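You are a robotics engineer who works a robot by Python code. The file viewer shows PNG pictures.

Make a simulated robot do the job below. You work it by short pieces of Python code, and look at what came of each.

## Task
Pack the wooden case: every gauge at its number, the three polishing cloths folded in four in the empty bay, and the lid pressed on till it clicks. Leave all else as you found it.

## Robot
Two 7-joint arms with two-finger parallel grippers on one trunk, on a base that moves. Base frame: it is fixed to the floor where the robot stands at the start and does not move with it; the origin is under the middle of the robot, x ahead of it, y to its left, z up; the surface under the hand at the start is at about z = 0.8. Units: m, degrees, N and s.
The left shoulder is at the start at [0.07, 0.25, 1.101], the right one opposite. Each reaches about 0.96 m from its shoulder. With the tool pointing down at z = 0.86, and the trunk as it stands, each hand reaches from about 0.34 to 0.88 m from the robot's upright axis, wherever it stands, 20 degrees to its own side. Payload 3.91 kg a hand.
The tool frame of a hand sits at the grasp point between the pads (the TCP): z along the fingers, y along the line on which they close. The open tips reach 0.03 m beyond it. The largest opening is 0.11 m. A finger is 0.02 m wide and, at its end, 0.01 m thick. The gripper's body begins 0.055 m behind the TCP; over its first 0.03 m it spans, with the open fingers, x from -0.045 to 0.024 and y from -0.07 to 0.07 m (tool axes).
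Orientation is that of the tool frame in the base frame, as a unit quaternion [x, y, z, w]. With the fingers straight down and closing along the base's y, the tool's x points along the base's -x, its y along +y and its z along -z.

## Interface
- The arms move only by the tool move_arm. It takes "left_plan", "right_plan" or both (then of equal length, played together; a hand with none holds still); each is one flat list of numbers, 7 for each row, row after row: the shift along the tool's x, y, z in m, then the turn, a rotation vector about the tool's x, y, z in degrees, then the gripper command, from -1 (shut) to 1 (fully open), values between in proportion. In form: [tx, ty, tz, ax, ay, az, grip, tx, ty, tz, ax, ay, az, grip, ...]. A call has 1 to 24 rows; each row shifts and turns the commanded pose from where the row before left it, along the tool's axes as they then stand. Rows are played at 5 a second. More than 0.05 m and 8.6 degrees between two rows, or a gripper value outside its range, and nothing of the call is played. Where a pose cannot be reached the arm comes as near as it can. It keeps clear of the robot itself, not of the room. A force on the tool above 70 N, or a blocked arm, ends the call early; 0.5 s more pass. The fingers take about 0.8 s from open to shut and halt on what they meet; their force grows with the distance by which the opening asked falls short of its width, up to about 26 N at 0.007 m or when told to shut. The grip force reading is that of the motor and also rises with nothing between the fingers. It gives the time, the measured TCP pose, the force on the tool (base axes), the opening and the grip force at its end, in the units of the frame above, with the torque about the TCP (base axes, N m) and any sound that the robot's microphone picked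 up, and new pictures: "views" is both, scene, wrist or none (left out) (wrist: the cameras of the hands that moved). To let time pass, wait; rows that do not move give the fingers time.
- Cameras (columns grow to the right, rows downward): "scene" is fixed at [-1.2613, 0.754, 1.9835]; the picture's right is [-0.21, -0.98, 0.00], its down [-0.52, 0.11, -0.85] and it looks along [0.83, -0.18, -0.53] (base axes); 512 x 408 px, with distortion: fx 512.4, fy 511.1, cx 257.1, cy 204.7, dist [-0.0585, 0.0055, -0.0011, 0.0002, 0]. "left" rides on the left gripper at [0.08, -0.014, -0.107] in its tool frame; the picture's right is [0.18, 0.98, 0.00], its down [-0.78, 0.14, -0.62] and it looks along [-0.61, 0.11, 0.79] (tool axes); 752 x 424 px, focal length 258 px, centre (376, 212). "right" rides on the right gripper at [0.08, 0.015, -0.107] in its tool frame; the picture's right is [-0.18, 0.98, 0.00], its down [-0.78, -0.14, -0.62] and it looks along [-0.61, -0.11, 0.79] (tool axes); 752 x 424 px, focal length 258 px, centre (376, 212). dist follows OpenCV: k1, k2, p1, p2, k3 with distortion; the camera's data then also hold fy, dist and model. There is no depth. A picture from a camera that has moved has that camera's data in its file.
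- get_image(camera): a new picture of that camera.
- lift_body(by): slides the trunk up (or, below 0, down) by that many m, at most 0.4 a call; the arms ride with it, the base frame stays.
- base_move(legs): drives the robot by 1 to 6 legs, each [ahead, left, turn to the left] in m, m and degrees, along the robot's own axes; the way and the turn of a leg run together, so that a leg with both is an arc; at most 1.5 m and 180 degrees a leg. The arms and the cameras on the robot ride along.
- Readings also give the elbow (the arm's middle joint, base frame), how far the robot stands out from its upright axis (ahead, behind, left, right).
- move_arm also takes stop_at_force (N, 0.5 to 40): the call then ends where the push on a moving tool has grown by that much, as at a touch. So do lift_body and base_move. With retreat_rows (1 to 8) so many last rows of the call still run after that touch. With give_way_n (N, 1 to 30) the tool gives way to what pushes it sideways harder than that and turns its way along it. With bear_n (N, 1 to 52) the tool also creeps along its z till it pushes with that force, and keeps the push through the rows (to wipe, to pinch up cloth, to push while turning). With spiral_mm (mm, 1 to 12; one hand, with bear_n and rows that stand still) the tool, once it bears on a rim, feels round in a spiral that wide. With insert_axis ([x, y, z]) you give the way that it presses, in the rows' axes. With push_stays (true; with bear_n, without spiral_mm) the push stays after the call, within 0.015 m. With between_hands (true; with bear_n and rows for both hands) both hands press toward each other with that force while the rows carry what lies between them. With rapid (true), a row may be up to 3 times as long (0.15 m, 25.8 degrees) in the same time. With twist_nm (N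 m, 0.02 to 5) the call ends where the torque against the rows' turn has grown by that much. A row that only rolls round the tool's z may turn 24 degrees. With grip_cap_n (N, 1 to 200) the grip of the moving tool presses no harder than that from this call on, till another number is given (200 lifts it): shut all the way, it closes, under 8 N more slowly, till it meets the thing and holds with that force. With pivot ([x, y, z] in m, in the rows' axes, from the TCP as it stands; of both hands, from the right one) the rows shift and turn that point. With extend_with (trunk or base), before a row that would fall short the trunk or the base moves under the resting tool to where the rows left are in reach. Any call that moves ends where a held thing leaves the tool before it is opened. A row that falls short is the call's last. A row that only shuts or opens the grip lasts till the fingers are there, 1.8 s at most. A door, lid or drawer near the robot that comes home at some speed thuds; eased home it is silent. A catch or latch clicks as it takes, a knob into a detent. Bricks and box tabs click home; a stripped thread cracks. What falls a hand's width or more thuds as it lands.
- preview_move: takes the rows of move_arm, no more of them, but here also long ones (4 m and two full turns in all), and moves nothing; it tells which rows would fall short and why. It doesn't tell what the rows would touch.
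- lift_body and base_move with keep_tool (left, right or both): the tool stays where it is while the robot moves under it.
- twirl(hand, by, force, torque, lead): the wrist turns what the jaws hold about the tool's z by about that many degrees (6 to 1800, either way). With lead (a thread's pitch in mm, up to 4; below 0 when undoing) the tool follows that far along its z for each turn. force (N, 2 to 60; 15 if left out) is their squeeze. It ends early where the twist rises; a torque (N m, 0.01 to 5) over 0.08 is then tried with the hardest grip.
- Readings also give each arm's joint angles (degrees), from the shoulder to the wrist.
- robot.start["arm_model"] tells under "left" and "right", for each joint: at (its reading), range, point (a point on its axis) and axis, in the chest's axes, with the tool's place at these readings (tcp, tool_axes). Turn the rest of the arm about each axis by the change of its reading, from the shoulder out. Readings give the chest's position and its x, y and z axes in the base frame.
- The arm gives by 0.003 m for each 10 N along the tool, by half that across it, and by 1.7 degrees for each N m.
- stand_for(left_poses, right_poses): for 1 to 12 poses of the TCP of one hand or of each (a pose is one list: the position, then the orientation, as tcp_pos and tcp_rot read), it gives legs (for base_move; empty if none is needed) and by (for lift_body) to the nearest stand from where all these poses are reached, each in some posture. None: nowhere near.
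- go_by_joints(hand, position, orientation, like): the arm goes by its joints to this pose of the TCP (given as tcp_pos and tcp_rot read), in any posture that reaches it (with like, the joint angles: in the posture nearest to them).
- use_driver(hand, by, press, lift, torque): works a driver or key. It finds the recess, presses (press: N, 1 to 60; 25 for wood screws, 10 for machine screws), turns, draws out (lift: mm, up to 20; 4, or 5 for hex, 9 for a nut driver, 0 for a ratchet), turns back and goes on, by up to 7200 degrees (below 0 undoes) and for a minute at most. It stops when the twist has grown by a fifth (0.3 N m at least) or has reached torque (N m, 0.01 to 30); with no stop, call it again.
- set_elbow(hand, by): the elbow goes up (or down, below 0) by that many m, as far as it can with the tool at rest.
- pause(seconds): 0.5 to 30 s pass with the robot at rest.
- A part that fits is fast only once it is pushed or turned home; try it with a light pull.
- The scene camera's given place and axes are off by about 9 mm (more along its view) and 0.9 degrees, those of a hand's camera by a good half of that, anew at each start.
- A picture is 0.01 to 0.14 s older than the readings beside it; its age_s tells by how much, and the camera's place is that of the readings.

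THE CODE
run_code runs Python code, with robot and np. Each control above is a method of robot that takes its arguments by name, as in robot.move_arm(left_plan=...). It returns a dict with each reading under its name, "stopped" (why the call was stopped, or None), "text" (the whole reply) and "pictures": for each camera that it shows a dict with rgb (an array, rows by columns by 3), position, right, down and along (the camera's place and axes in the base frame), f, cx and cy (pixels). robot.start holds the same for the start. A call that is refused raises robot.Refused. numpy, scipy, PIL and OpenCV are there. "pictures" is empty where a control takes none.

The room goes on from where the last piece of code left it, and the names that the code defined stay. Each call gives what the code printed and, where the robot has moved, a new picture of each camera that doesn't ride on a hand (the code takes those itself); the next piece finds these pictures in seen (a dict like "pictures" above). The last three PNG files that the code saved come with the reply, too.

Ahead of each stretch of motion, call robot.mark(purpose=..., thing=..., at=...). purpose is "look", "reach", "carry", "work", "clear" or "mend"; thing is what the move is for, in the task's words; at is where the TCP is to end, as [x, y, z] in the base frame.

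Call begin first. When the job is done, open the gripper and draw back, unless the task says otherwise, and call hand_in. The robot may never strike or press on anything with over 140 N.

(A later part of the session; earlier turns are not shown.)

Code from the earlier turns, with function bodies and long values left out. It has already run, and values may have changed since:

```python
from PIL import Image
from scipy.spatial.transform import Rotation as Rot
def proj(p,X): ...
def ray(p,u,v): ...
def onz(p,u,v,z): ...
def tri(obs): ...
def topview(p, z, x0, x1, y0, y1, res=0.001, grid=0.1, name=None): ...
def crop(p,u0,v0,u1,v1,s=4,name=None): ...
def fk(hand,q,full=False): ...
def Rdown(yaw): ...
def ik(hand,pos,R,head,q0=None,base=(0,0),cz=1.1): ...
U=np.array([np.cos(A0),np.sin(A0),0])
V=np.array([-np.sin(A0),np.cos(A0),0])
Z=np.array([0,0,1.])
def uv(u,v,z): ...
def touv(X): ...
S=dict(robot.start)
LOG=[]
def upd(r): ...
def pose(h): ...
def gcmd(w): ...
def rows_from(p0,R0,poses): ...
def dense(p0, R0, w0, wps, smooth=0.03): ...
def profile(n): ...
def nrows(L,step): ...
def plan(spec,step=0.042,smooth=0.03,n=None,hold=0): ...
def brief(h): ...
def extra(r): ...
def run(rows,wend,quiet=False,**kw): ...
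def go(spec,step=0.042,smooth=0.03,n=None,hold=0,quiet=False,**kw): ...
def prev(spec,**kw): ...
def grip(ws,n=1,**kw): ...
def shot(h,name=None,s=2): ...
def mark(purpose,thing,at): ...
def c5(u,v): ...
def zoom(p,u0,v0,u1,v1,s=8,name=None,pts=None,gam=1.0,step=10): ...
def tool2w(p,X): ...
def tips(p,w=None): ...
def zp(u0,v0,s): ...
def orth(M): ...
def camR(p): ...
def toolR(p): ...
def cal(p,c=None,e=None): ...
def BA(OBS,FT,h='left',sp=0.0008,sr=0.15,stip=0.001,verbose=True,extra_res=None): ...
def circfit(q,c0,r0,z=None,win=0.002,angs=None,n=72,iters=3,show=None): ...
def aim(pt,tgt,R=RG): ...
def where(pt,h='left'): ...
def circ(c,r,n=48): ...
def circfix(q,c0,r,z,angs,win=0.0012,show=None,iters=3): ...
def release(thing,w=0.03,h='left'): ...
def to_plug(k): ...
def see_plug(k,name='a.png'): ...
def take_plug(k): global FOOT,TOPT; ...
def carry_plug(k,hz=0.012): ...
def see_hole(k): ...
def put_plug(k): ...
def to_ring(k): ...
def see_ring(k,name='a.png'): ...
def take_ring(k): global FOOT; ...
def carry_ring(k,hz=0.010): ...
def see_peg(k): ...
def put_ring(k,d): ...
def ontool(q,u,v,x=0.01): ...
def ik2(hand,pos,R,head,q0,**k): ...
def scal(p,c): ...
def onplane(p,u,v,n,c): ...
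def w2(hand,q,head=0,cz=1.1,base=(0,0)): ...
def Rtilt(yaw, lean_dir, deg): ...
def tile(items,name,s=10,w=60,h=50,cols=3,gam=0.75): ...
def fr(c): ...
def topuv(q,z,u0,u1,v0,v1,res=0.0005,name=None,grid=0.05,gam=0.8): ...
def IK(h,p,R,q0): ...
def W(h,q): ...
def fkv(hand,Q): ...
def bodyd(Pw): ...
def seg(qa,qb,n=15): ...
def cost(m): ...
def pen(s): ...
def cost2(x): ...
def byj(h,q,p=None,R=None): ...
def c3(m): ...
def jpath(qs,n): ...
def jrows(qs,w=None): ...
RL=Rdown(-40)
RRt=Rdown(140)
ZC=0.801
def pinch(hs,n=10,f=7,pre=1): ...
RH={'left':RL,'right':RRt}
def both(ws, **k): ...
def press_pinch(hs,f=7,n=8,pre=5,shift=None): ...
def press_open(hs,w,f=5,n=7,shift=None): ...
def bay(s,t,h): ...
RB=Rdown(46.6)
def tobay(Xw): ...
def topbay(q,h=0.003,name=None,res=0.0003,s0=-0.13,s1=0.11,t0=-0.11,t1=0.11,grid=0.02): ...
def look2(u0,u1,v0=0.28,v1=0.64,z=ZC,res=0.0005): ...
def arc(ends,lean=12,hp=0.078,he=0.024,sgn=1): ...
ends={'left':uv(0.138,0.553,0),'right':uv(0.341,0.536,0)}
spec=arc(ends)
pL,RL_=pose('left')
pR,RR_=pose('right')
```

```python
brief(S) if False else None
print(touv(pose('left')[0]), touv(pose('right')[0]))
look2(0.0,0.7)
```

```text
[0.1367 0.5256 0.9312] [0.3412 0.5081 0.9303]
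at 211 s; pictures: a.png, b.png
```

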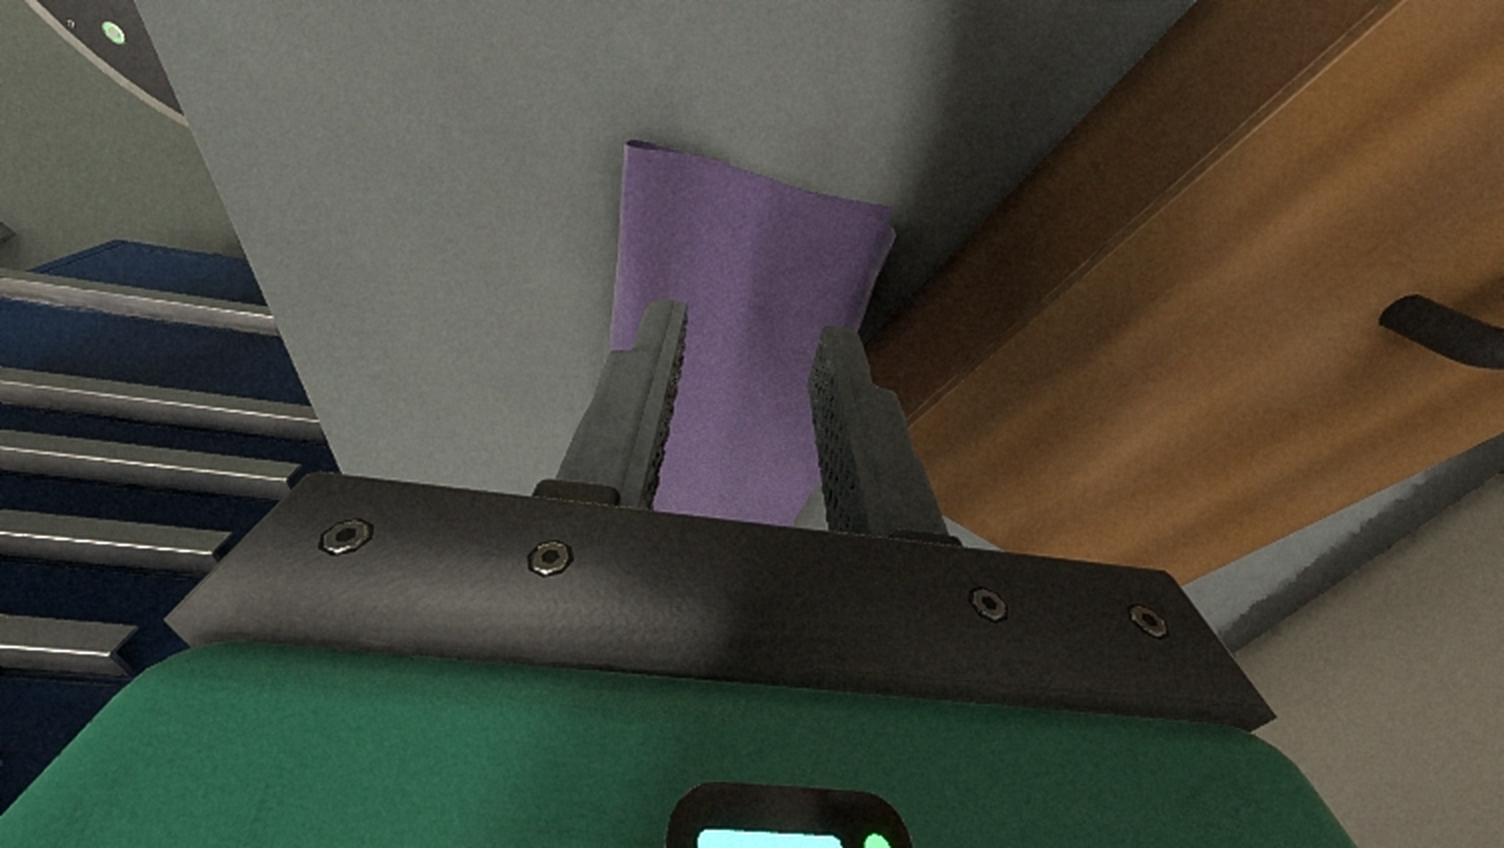

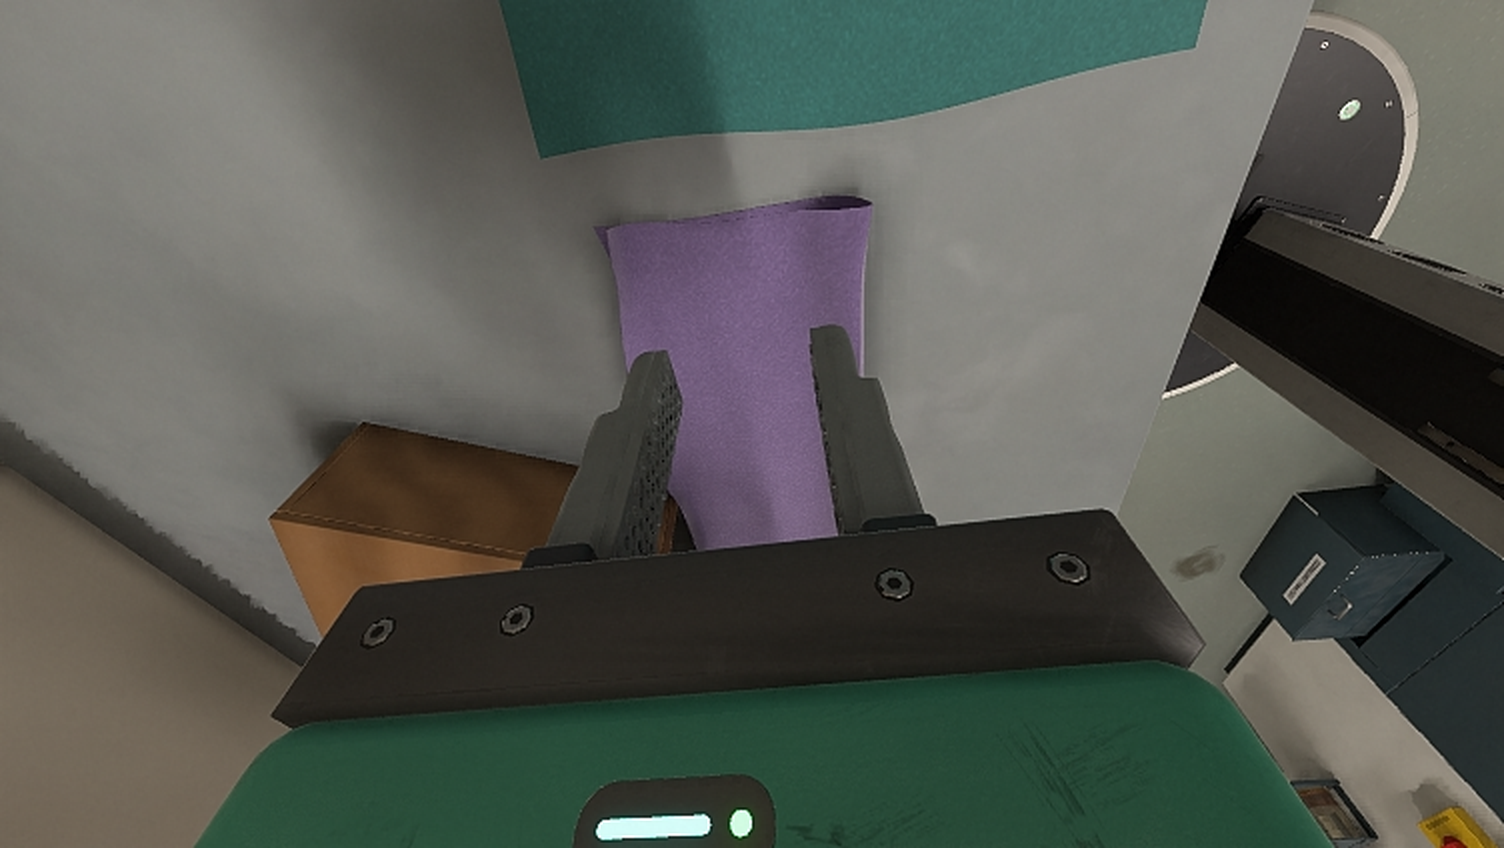

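```python
print(S['text'])
ps=shot('scene','d.png',s=3)
```

```text
clock: 210.9
left_tcp_pos: [0.4426, 0.3148, 0.9312]
left_tcp_rot: [0.342, 0.94, 0.003, 0.0]
left_wrist_force: [0.0, 0.3, 0.0]
left_wrist_torque: [-0.05, 0.01, 0.0]
left_opening: 0.0362
left_grip_force: 0.1
left_joint angles: [71.4, 32.5, -73.4, 99.6, 75.0, -98.5, -4.7]
left_elbow: [0.1272, 0.507, 1.0739]
right_tcp_pos: [0.588, 0.1699, 0.9303]
right_tcp_rot: [0.939, -0.343, 0.0, -0.003]
right_wrist_force: [-0.3, 0.3, 0.2]
right_wrist_torque: [-0.04, -0.04, 0.01]
right_opening: 0.0404
right_grip_force: 0.1
right_joint angles: [85.5, 22.2, -91.5, 83.5, 85.9, -85.8, -50.1]
right_elbow: [0.5619, -0.2031, 1.1489]
left joints allow a turn about the tool's z of: [160.0, -180.0]
right joints allow a turn about the tool's z of: [220.0, -120.0]
trunk travel left (down, up): [-0.614, 0.326]
robot x, y, heading: [-0.0154, -0.0759, 28.4]
stands out: [0.71, 0.29, 0.53, 0.46]
chest position: [-0.0081, -0.0751, 1.1787]
chest axes: [[0.8801, 0.4749, -0.0047], [-0.4749, 0.8801, -0.0003], [0.004, 0.0025, 1.0]]
at 211 s; pictures: d.png
```

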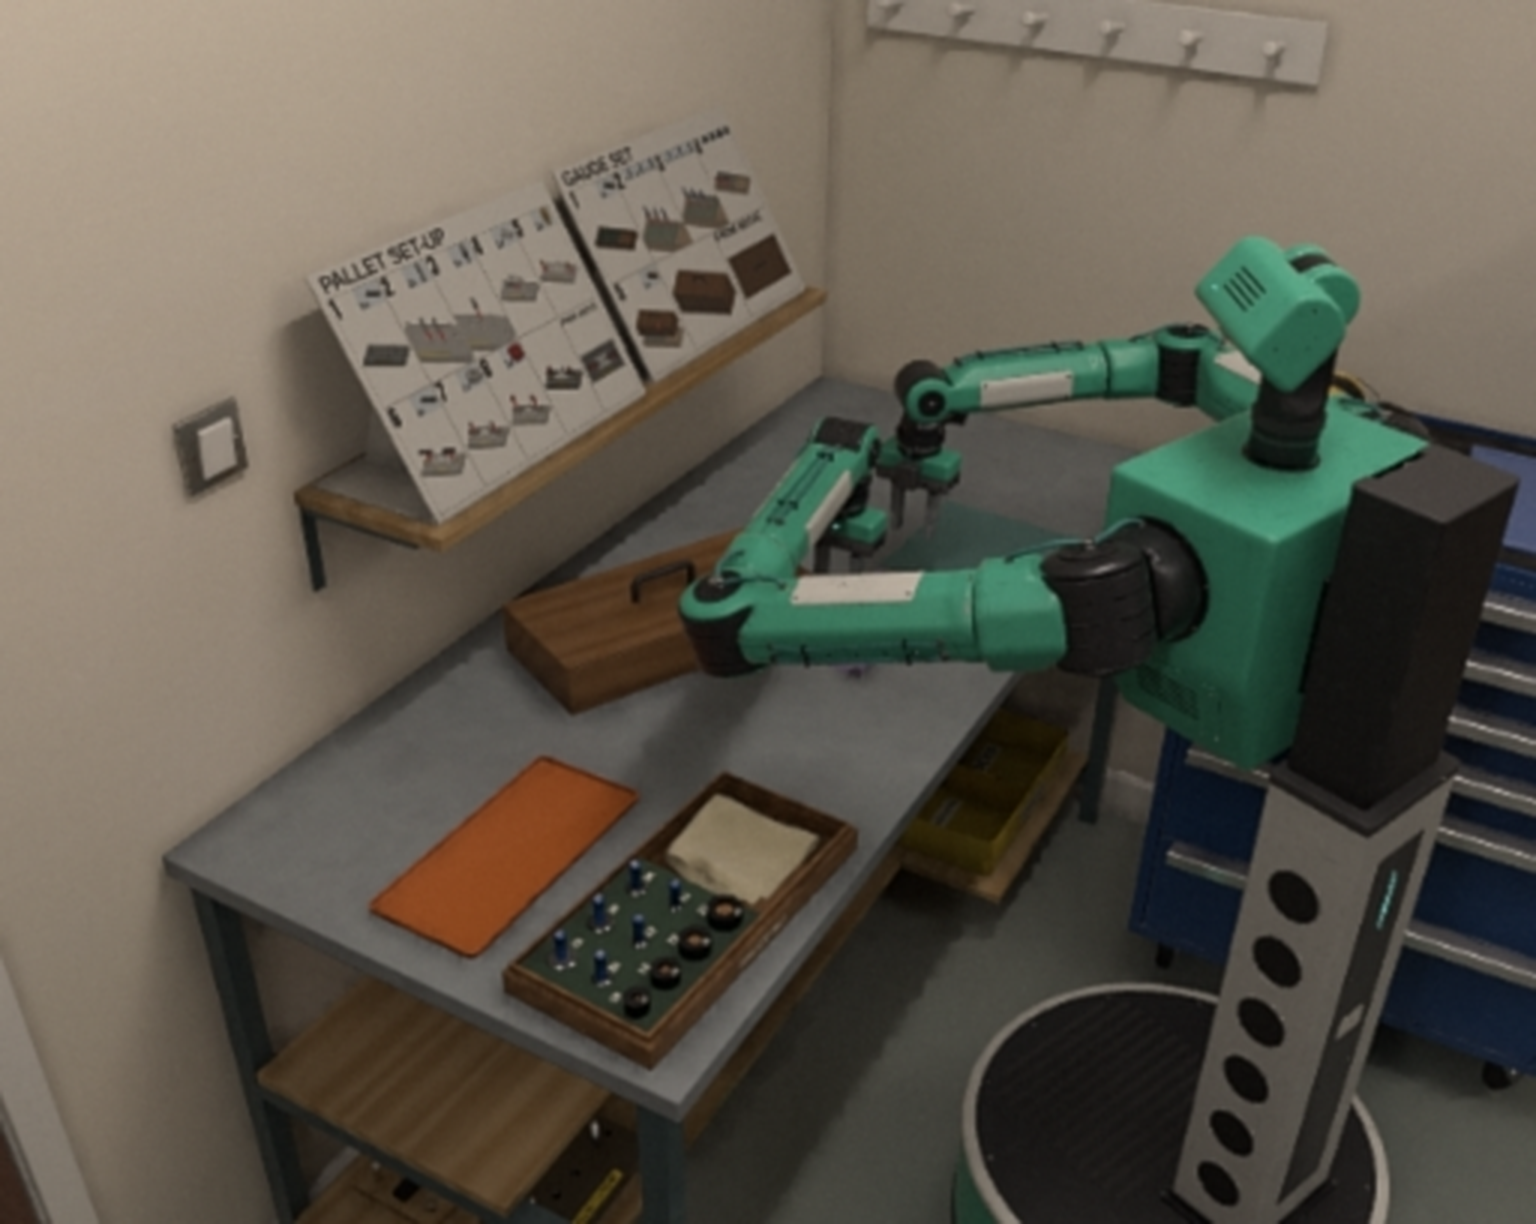

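View c.png

```text
The path c.png is not an absolute path, it should start with `/`. Maybe you meant /c.png?
```

```python
import os
print(os.getcwd())
ql,qr=look2(0.05,0.45,0.40,0.66)
Image.open('c.png').save('d.png')
print(len(LOG))
```

```text
/workdir/runs/start0
94
at 211 s; pictures: b.png, c.png, d.png
```

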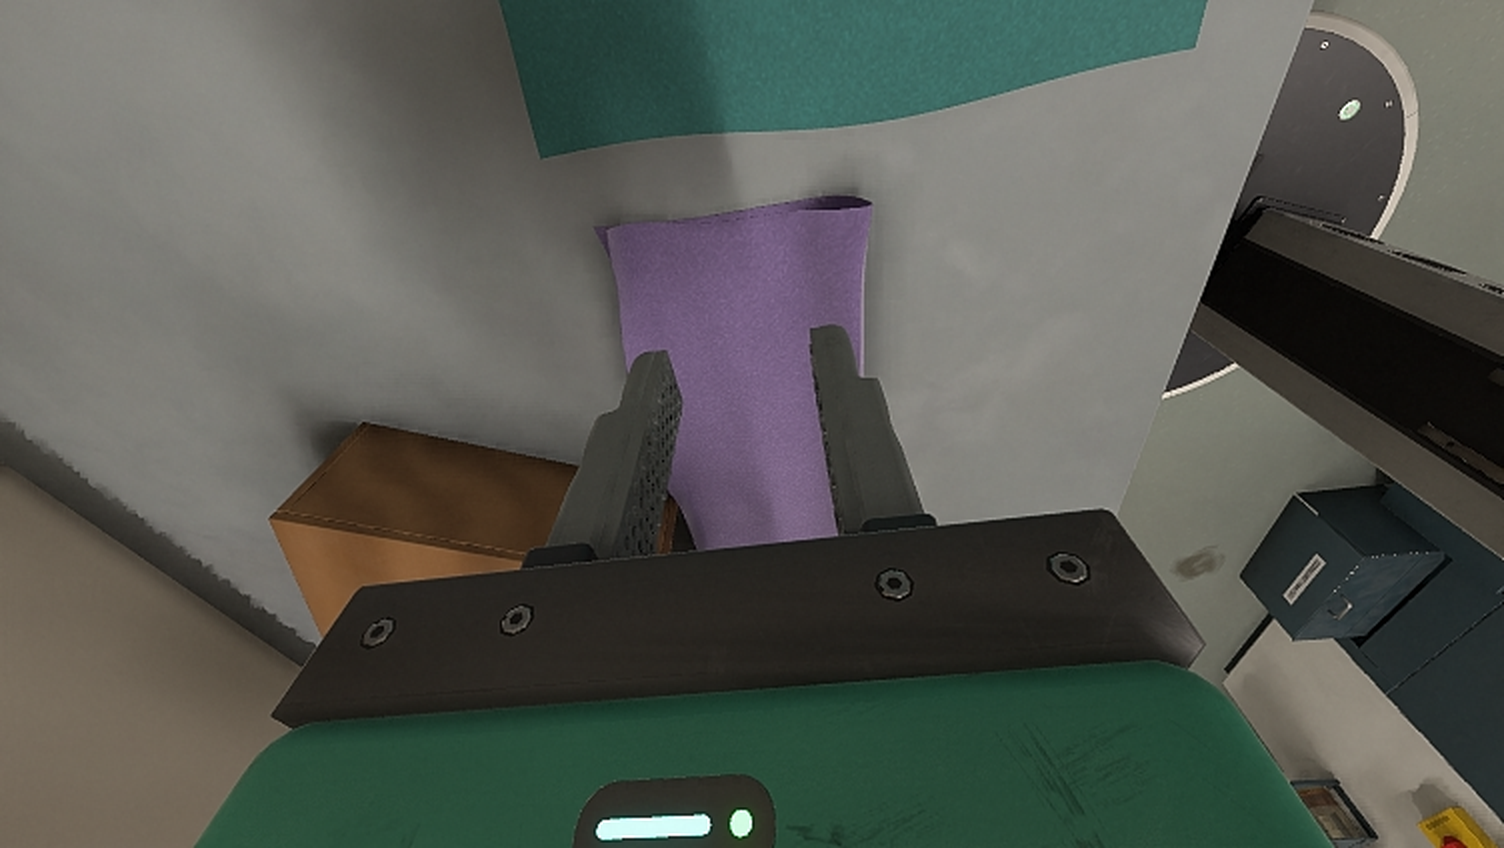

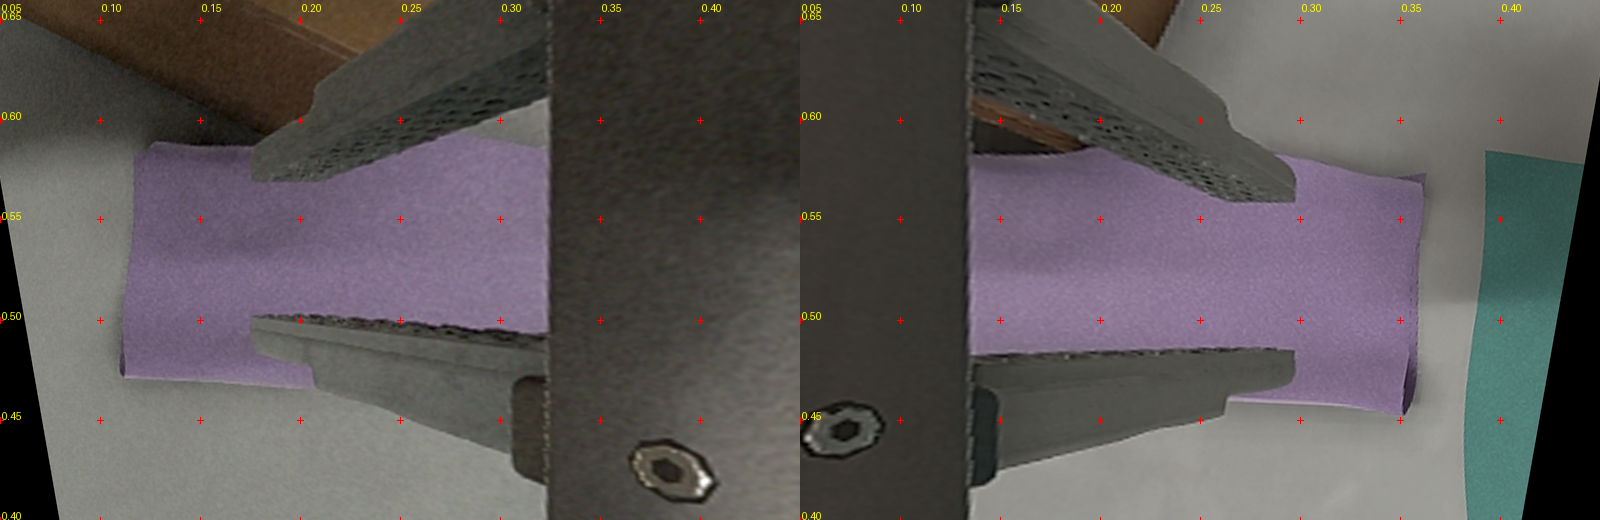

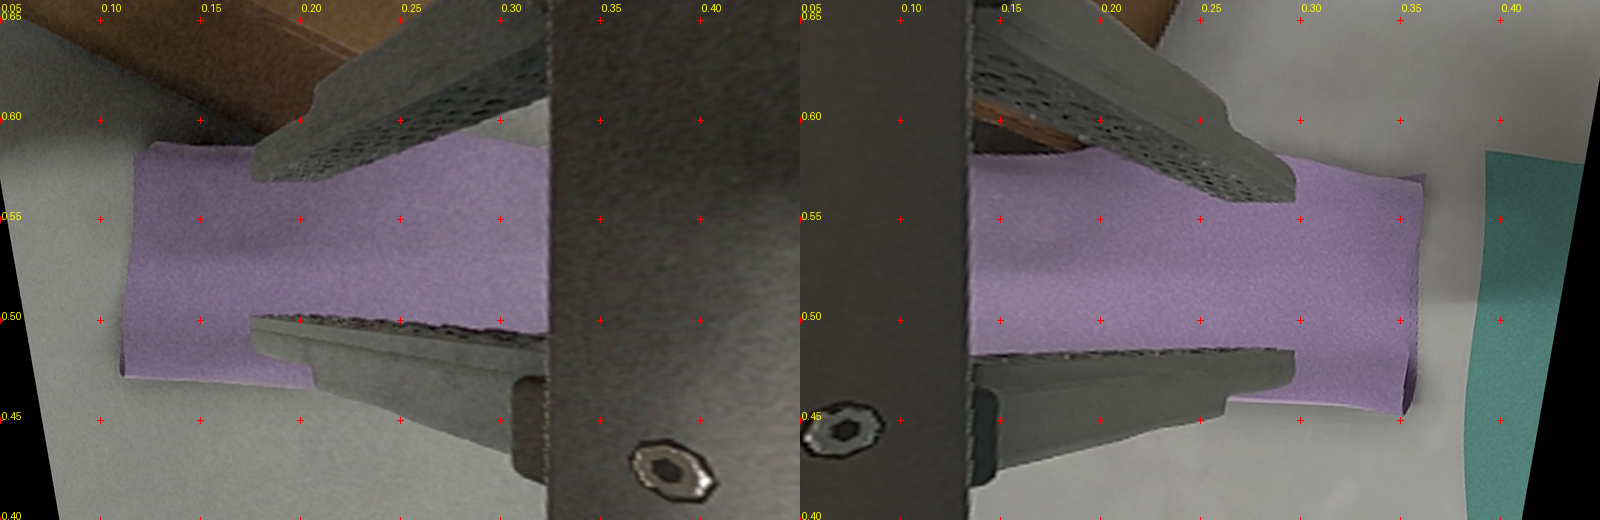

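```python
R50=Rdown(49)
spec={'left':[(uv(0.342,0.522,0.875),R50,0.046)],'right':[(uv(0.612,0.346,0.93),RRt,0.036)]}
prev(spec)
qR=IK('right',uv(0.612,0.346,0.93),RRt,S['right_joint angles']);print(qR)
qL=IK('left',uv(0.342,0.522,0.835),R50,S['left_joint angles']);print(qL)
for t in LOG[-30:]:
    pass
```

```text
every row is in reach
(array([ 84.9238,  59.4218, -92.0255,  96.381 ,  86.7479, -84.1332, -74.5206]), np.float64(0.0010150897385611238))
(array([ 64.7092,   0.2936, -70.7316,  60.9467,  59.0016, -92.986 ,  76.1821]), np.float64(0.0020394430953832544))
at 211 s; pictures: scene
```

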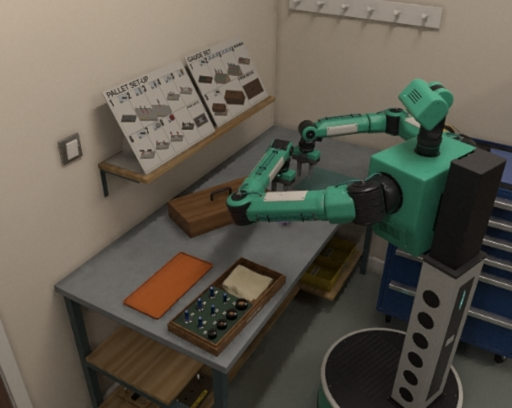

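```python
mark('reach','purple polishing cloth',uv(0.342,0.522,0.835))
go(spec)
print(S['left_elbow'],S['right_elbow'],S['chest position'])
ql=cal(shot('left','a.png'))
topuv(ql,ZC,0.2,0.5,0.40,0.66,0.0003,'b.png')
qr=cal(shot('right'))
topuv(qr,ZC,0.35,0.7,0.28,0.66,0.0005,'c.png')
```

```text
> left joints allow a turn about the tool's z of: [250.0, -100.0]
   > right joints allow a turn about the tool's z of: [240.0, -90.0]
left t=215.0 xyz [0.5977 0.1797 0.8763] uv [0.3424 0.5219 0.8763] yaw 48.8 zax [-0.003 -0.003 -1.   ] open 0.0452 gf 0.0 F [0.0, 0.4, 0.3] T [-0.06, 0.0, 0.0] q [68.3, 1.5, -70.4, 64.7, 62.3, -96.5, 78.2] stopped: None
right t=215.0 xyz [ 0.6924 -0.1276  0.9305] uv [0.6124 0.3473 0.9305] yaw 139.9 zax [-0.001 -0.002 -1.   ] open 0.0376 gf 0.1 F [-0.1, 0.0, 0.1] T [0.0, -0.01, 0.0] q [86.2, 59.6, -92.9, 97.1, 87.1, -84.1, -74.0] stopped: None
[0.2641, 0.346, 1.0358] [0.519, -0.4559, 1.1631] [-0.0075, -0.0773, 1.1777]
at 215 s; pictures: scene, a.png, b.png, c.png
```

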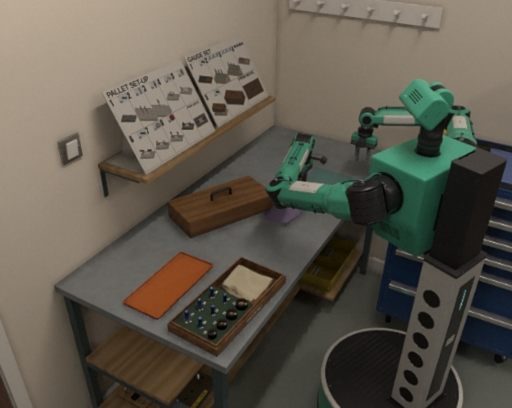

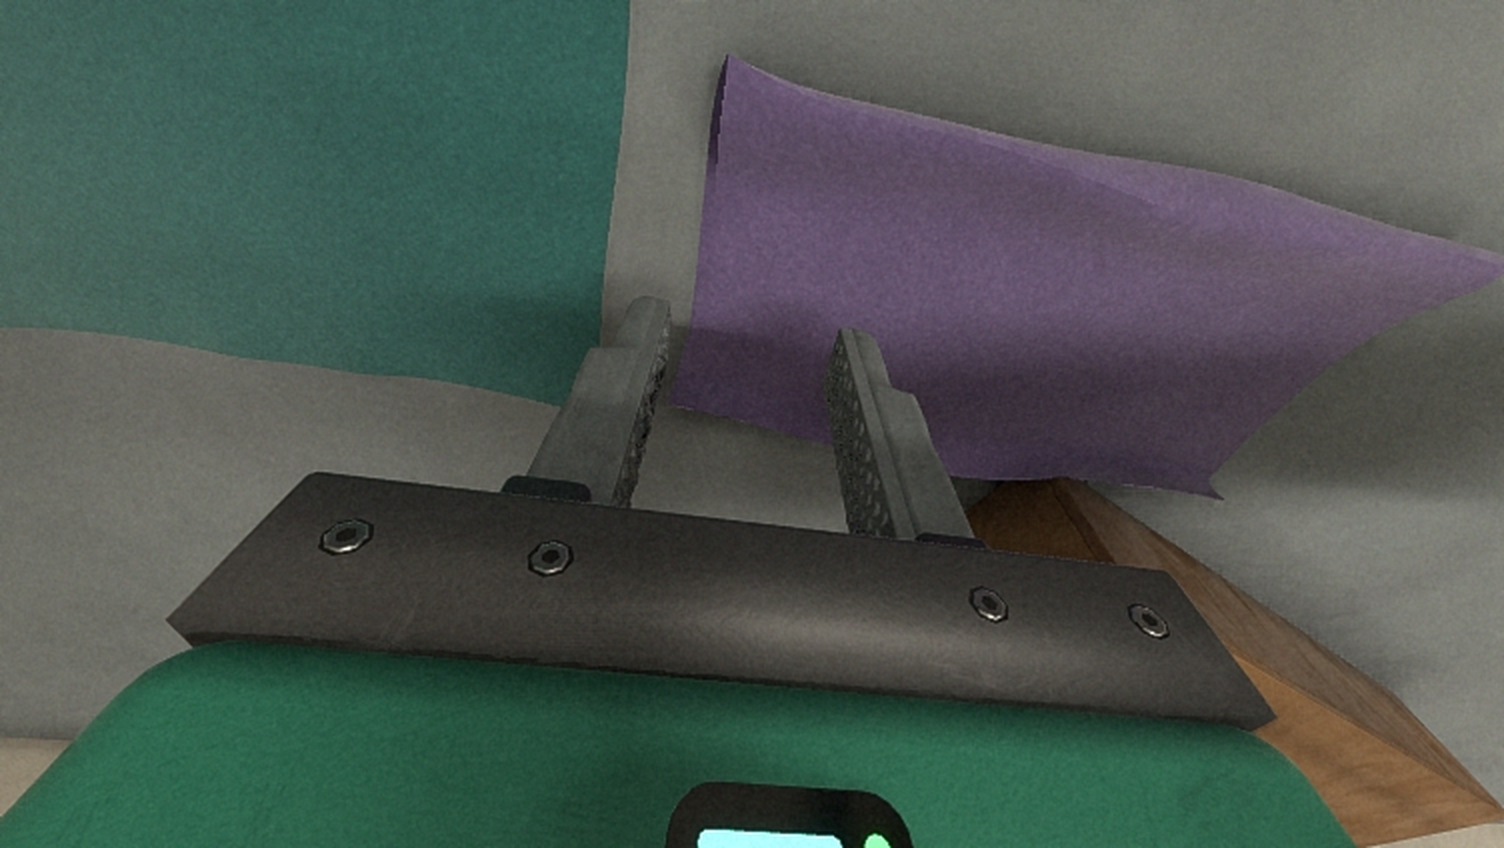

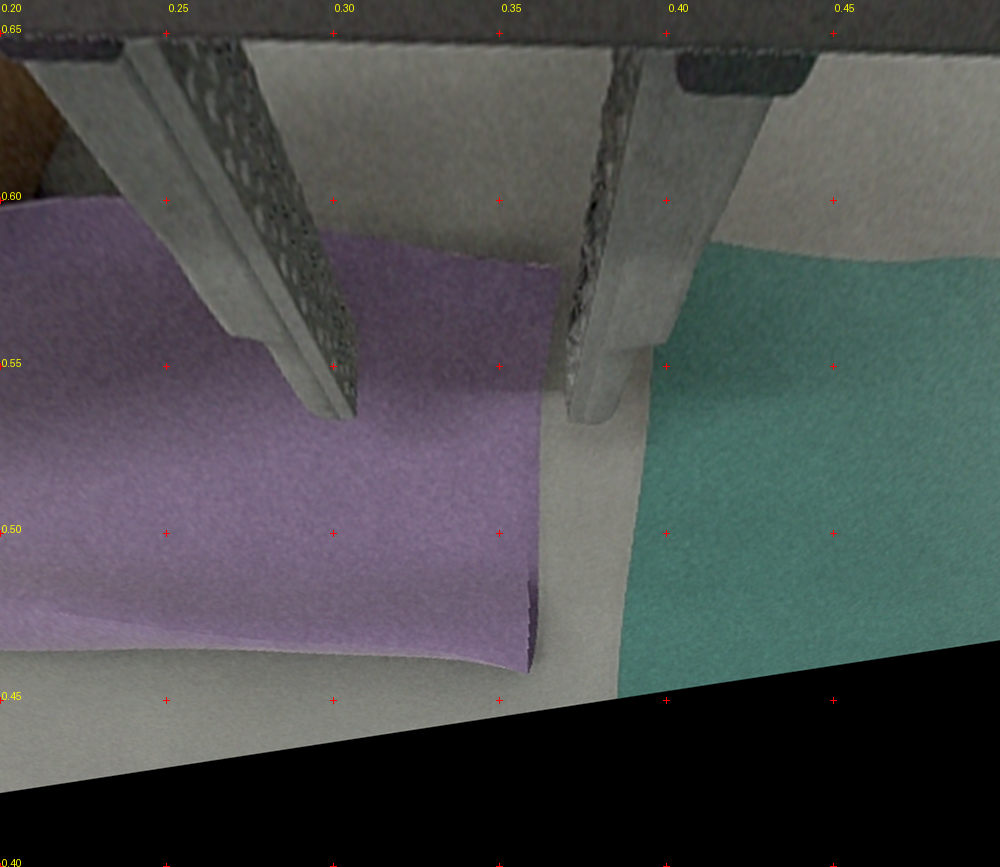

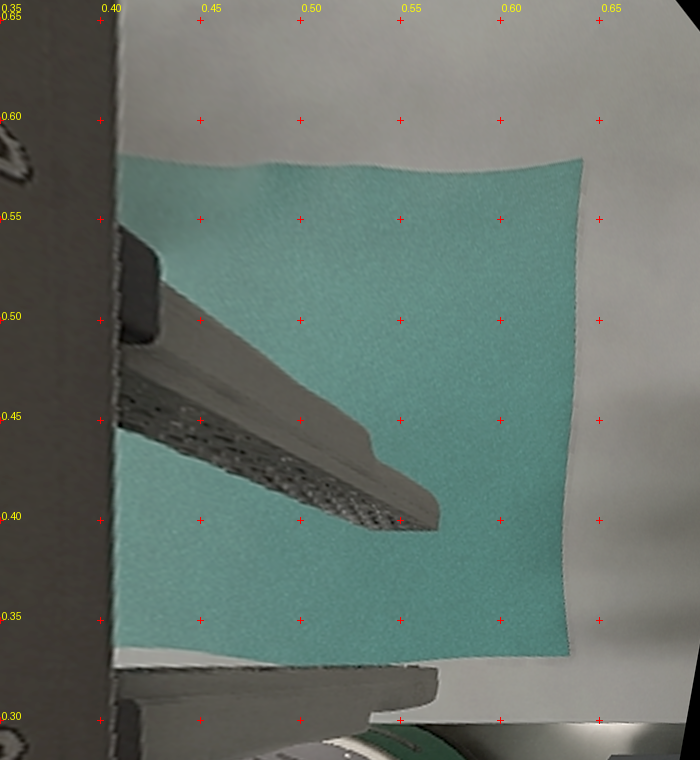

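```python
go({'left':[(uv(0.3432,0.520,0.838),R50,0.046)]},step=0.02)
mark('work','purple polishing cloth',uv(0.322,0.520,0.832))
press_pinch(['left'],f=8,n=10,shift={'left':-0.021*U})
ql=cal(shot('left','a.png'))
```

```text
> left joints allow a turn about the tool's z of: [250.0, -100.0]
left t=215.9 xyz [0.5974 0.1781 0.8375] uv [0.3432 0.5204 0.8375] yaw 49.3 zax [ 0.005  0.004 -1.   ] open 0.0452 gf 0.0 F [0.1, 0.2, 0.5] T [-0.04, 0.02, 0.0] q [65.6, 1.0, -71.6, 63.0, 59.7, -93.1, 77.9] stopped: None
   > left_mean force: [2.19, -2.25, 7.88]
   > right_mean force: [0.0, 0.13, 0.06]
   > left joints allow a turn about the tool's z of: [250.0, -120.0]
left t=219.6 xyz [0.5815 0.1913 0.8313] uv [0.3225 0.5203 0.8313] yaw 49.0 zax [ 0.01   0.002 -1.   ] open 0.0062 gf 6.9 F [2.6, -2.1, 7.3] T [-0.09, 0.08, 0.01] q [64.1, 4.2, -71.3, 67.2, 59.3, -93.4, 78.3] stopped: None
at 220 s; pictures: scene, a.png
```

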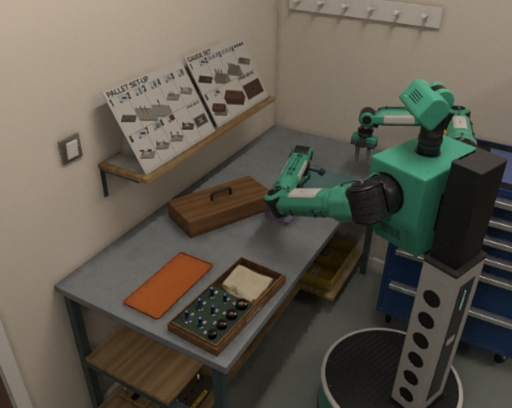

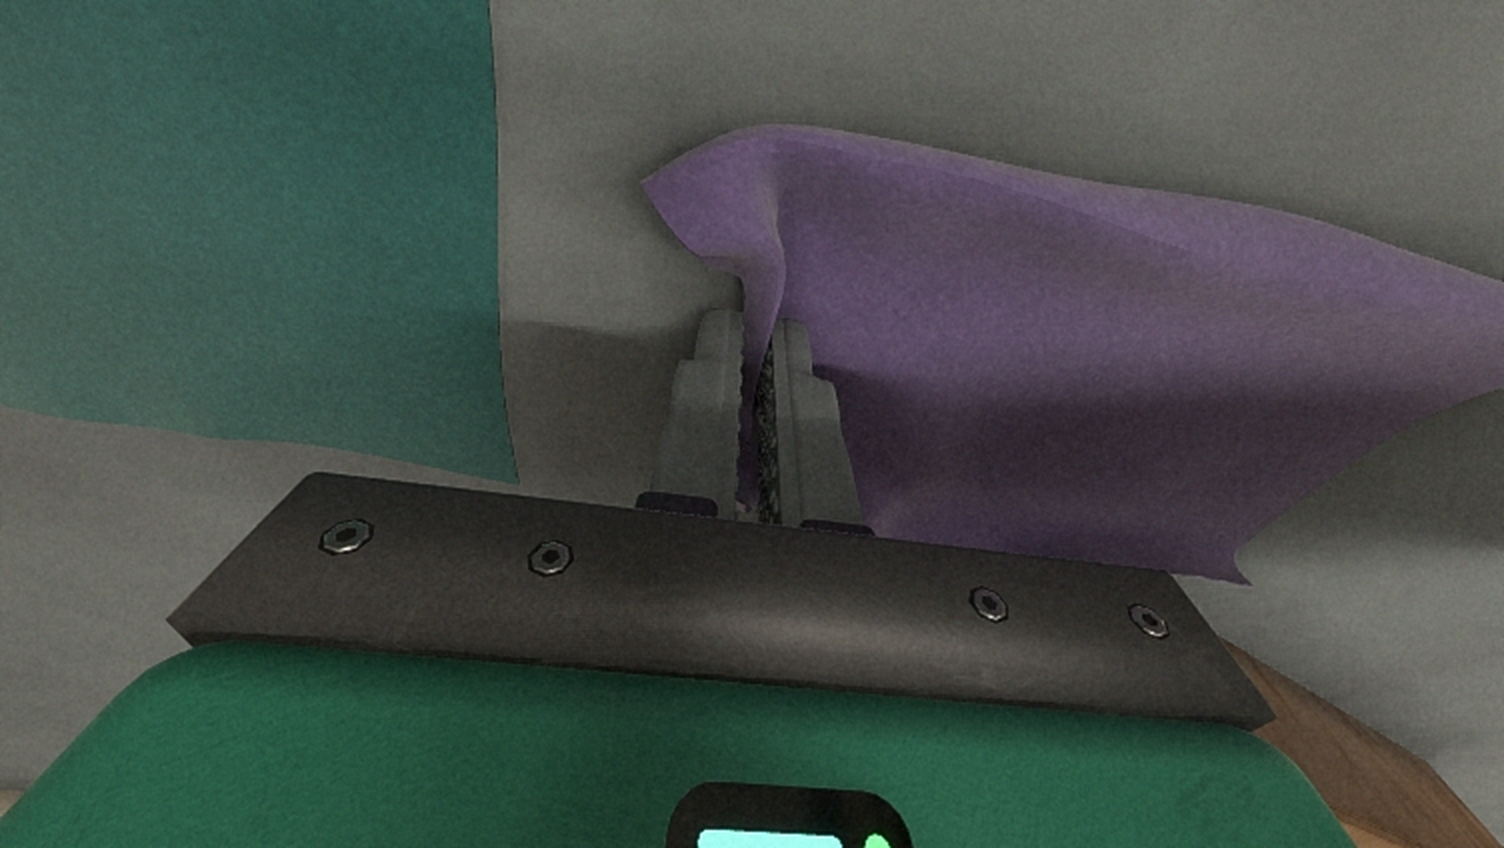

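```python
hang=bay(0.066,0.0,0.272)
mark('carry','purple polishing cloth',hang)
go({'left':[(uv(0.319,0.518,0.86),R50,0),(uv(0.30,0.510,0.90),R50,0)]},step=0.022,smooth=0.012)
if S['left_opening']>0.0037 and not S['stopped']:
    go({'left':[(uv(0.22,0.495,1.0),R50,0),(uv(0.10,0.475,1.10),R50,0),(uv(-0.08,0.44,1.115),RB,0),(hang,RB,0)]},step=0.034,smooth=0.04,hold=2)
ql=cal(shot('left','a.png'))
ps=shot('scene');zoom(ps,170,180,330,340,6).save('b.png') if False else None
Image.fromarray(ps['rgb'][170:340,170:340]).resize((1020,1020),Image.LANCZOS).save('b.png')
```

```text
> left joints allow a turn about the tool's z of: [250.0, -100.0]
left t=221.0 xyz [0.5575 0.1988 0.8966] uv [0.2993 0.5106 0.8966] yaw 49.1 zax [-0.004 -0.002 -1.   ] open 0.005 gf 4.1 F [0.0, 0.2, 0.2] T [-0.04, 0.0, -0.01] q [66.5, 7.8, -67.8, 76.5, 62.5, -101.3, 82.0] stopped: None
   > left_mean force: [-0.06, 0.22, -0.03]
   > right_mean force: [0.0, 0.15, 0.06]
   > left joints allow a turn about the tool's z of: [230.0, -110.0]
left t=226.4 xyz [0.0948 0.4661 1.11  ] uv [-0.227  0.418  1.11 ] yaw 46.8 zax [-0.004  0.005 -1.   ] open 0.005 gf 4.3 F [-0.1, 0.4, 0.3] T [-0.06, -0.01, 0.0] q [93.4, 91.5, -69.9, 131.6, 105.8, -107.6, 61.0] stopped: None
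at 227 s; pictures: scene, a.png, b.png
```

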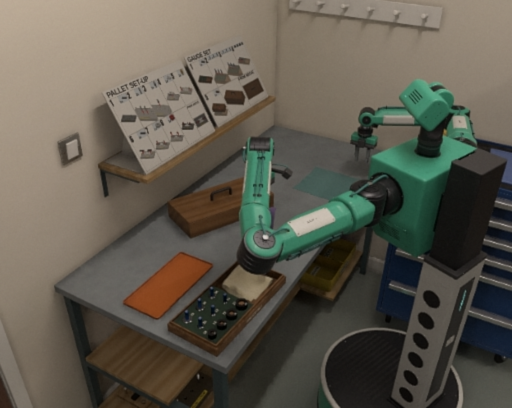

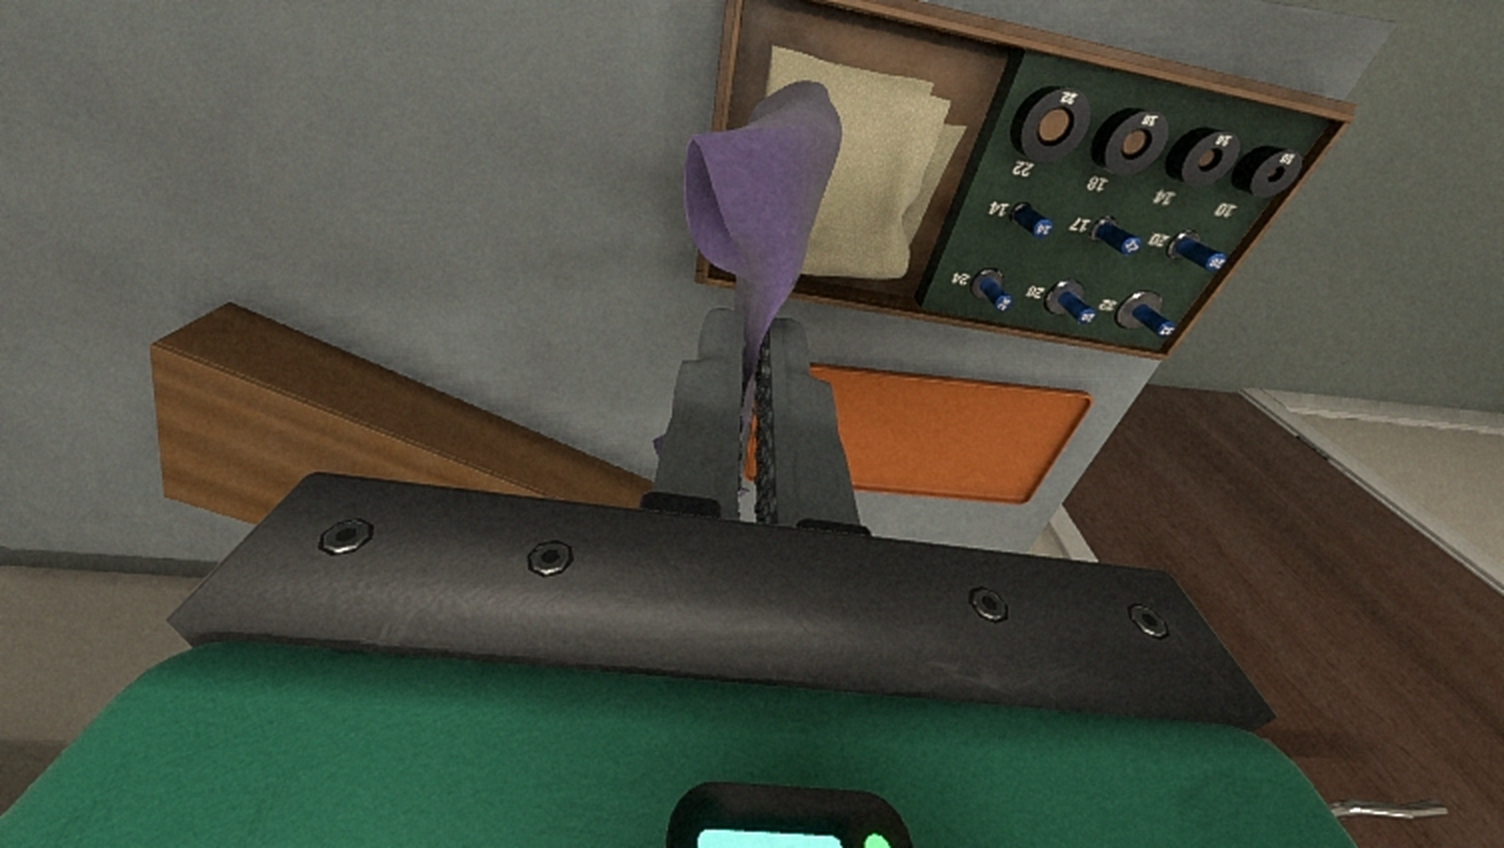

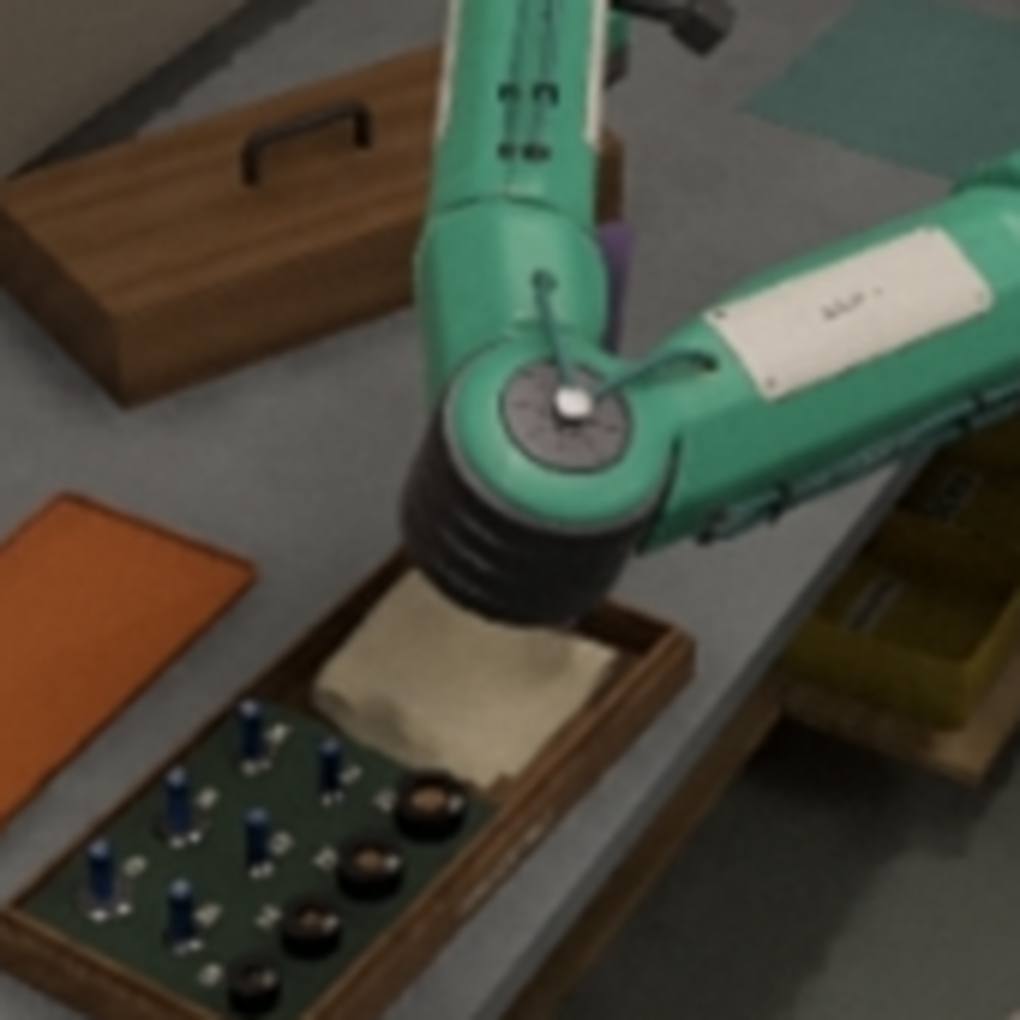

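```python
topbay(ql,0.015,'a.png',res=0.00025)
Image.fromarray(ql['rgb'][0:200,300:530]).resize((1380,1200),Image.LANCZOS).save('b.png')
print(tobay(pose('left')[0]))
```

```text
[0.0671 0.001  0.303 ]
at 227 s; pictures: a.png, b.png
```

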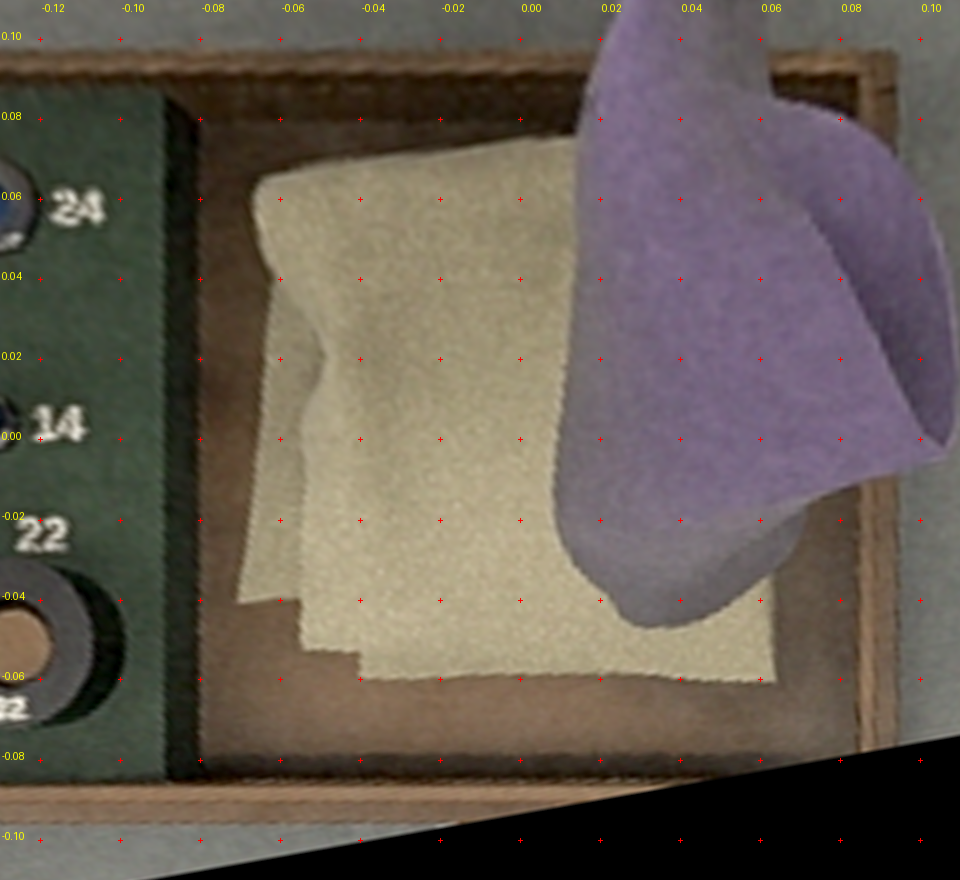

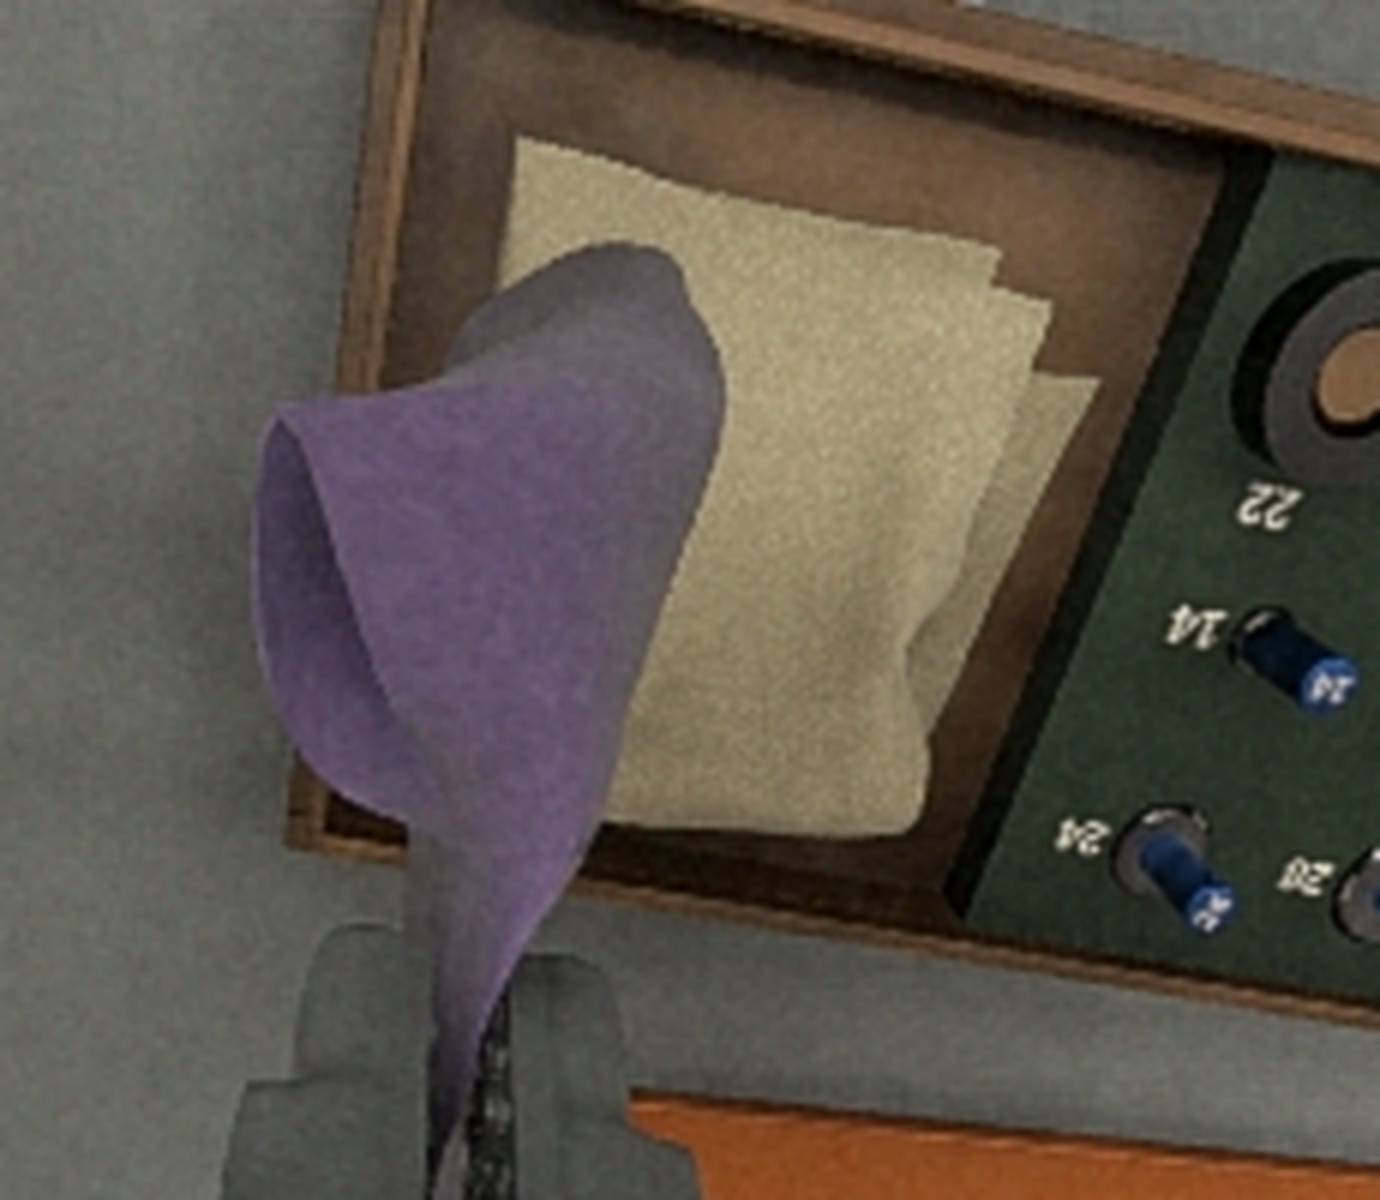

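```python
mark('work','purple polishing cloth',bay(0.034,0.0,0.062))
T0=0.002
go({'left':[(bay(0.04,T0,0.242),RB,0),(bay(-0.004,T0,0.198),RB,0),(bay(-0.043,T0,0.156),RB,0),(bay(-0.054,T0,0.139),RB,0)]},step=0.013,smooth=0.008)
ql=cal(shot('left','a.png'))
topbay(ql,0.025,'b.png',res=0.00025)
ps=shot('scene');Image.fromarray(ps['rgb'][200:340,170:310]).resize((980,980),Image.LANCZOS).save('c.png')
```

```text
> left joints allow a turn about the tool's z of: [200.0, -130.0]
left t=230.9 xyz [0.0084 0.5504 0.9759] uv [-0.3474  0.427   0.9759] yaw 46.3 zax [ 0.002  0.001 -1.   ] open 0.005 gf 4.2 F [0.1, 0.2, 0.2] T [-0.03, 0.02, -0.01] q [83.4, 109.6, -86.9, 126.9, 89.8, -85.9, 35.2] stopped: None
at 231 s; pictures: scene, a.png, b.png, c.png
```

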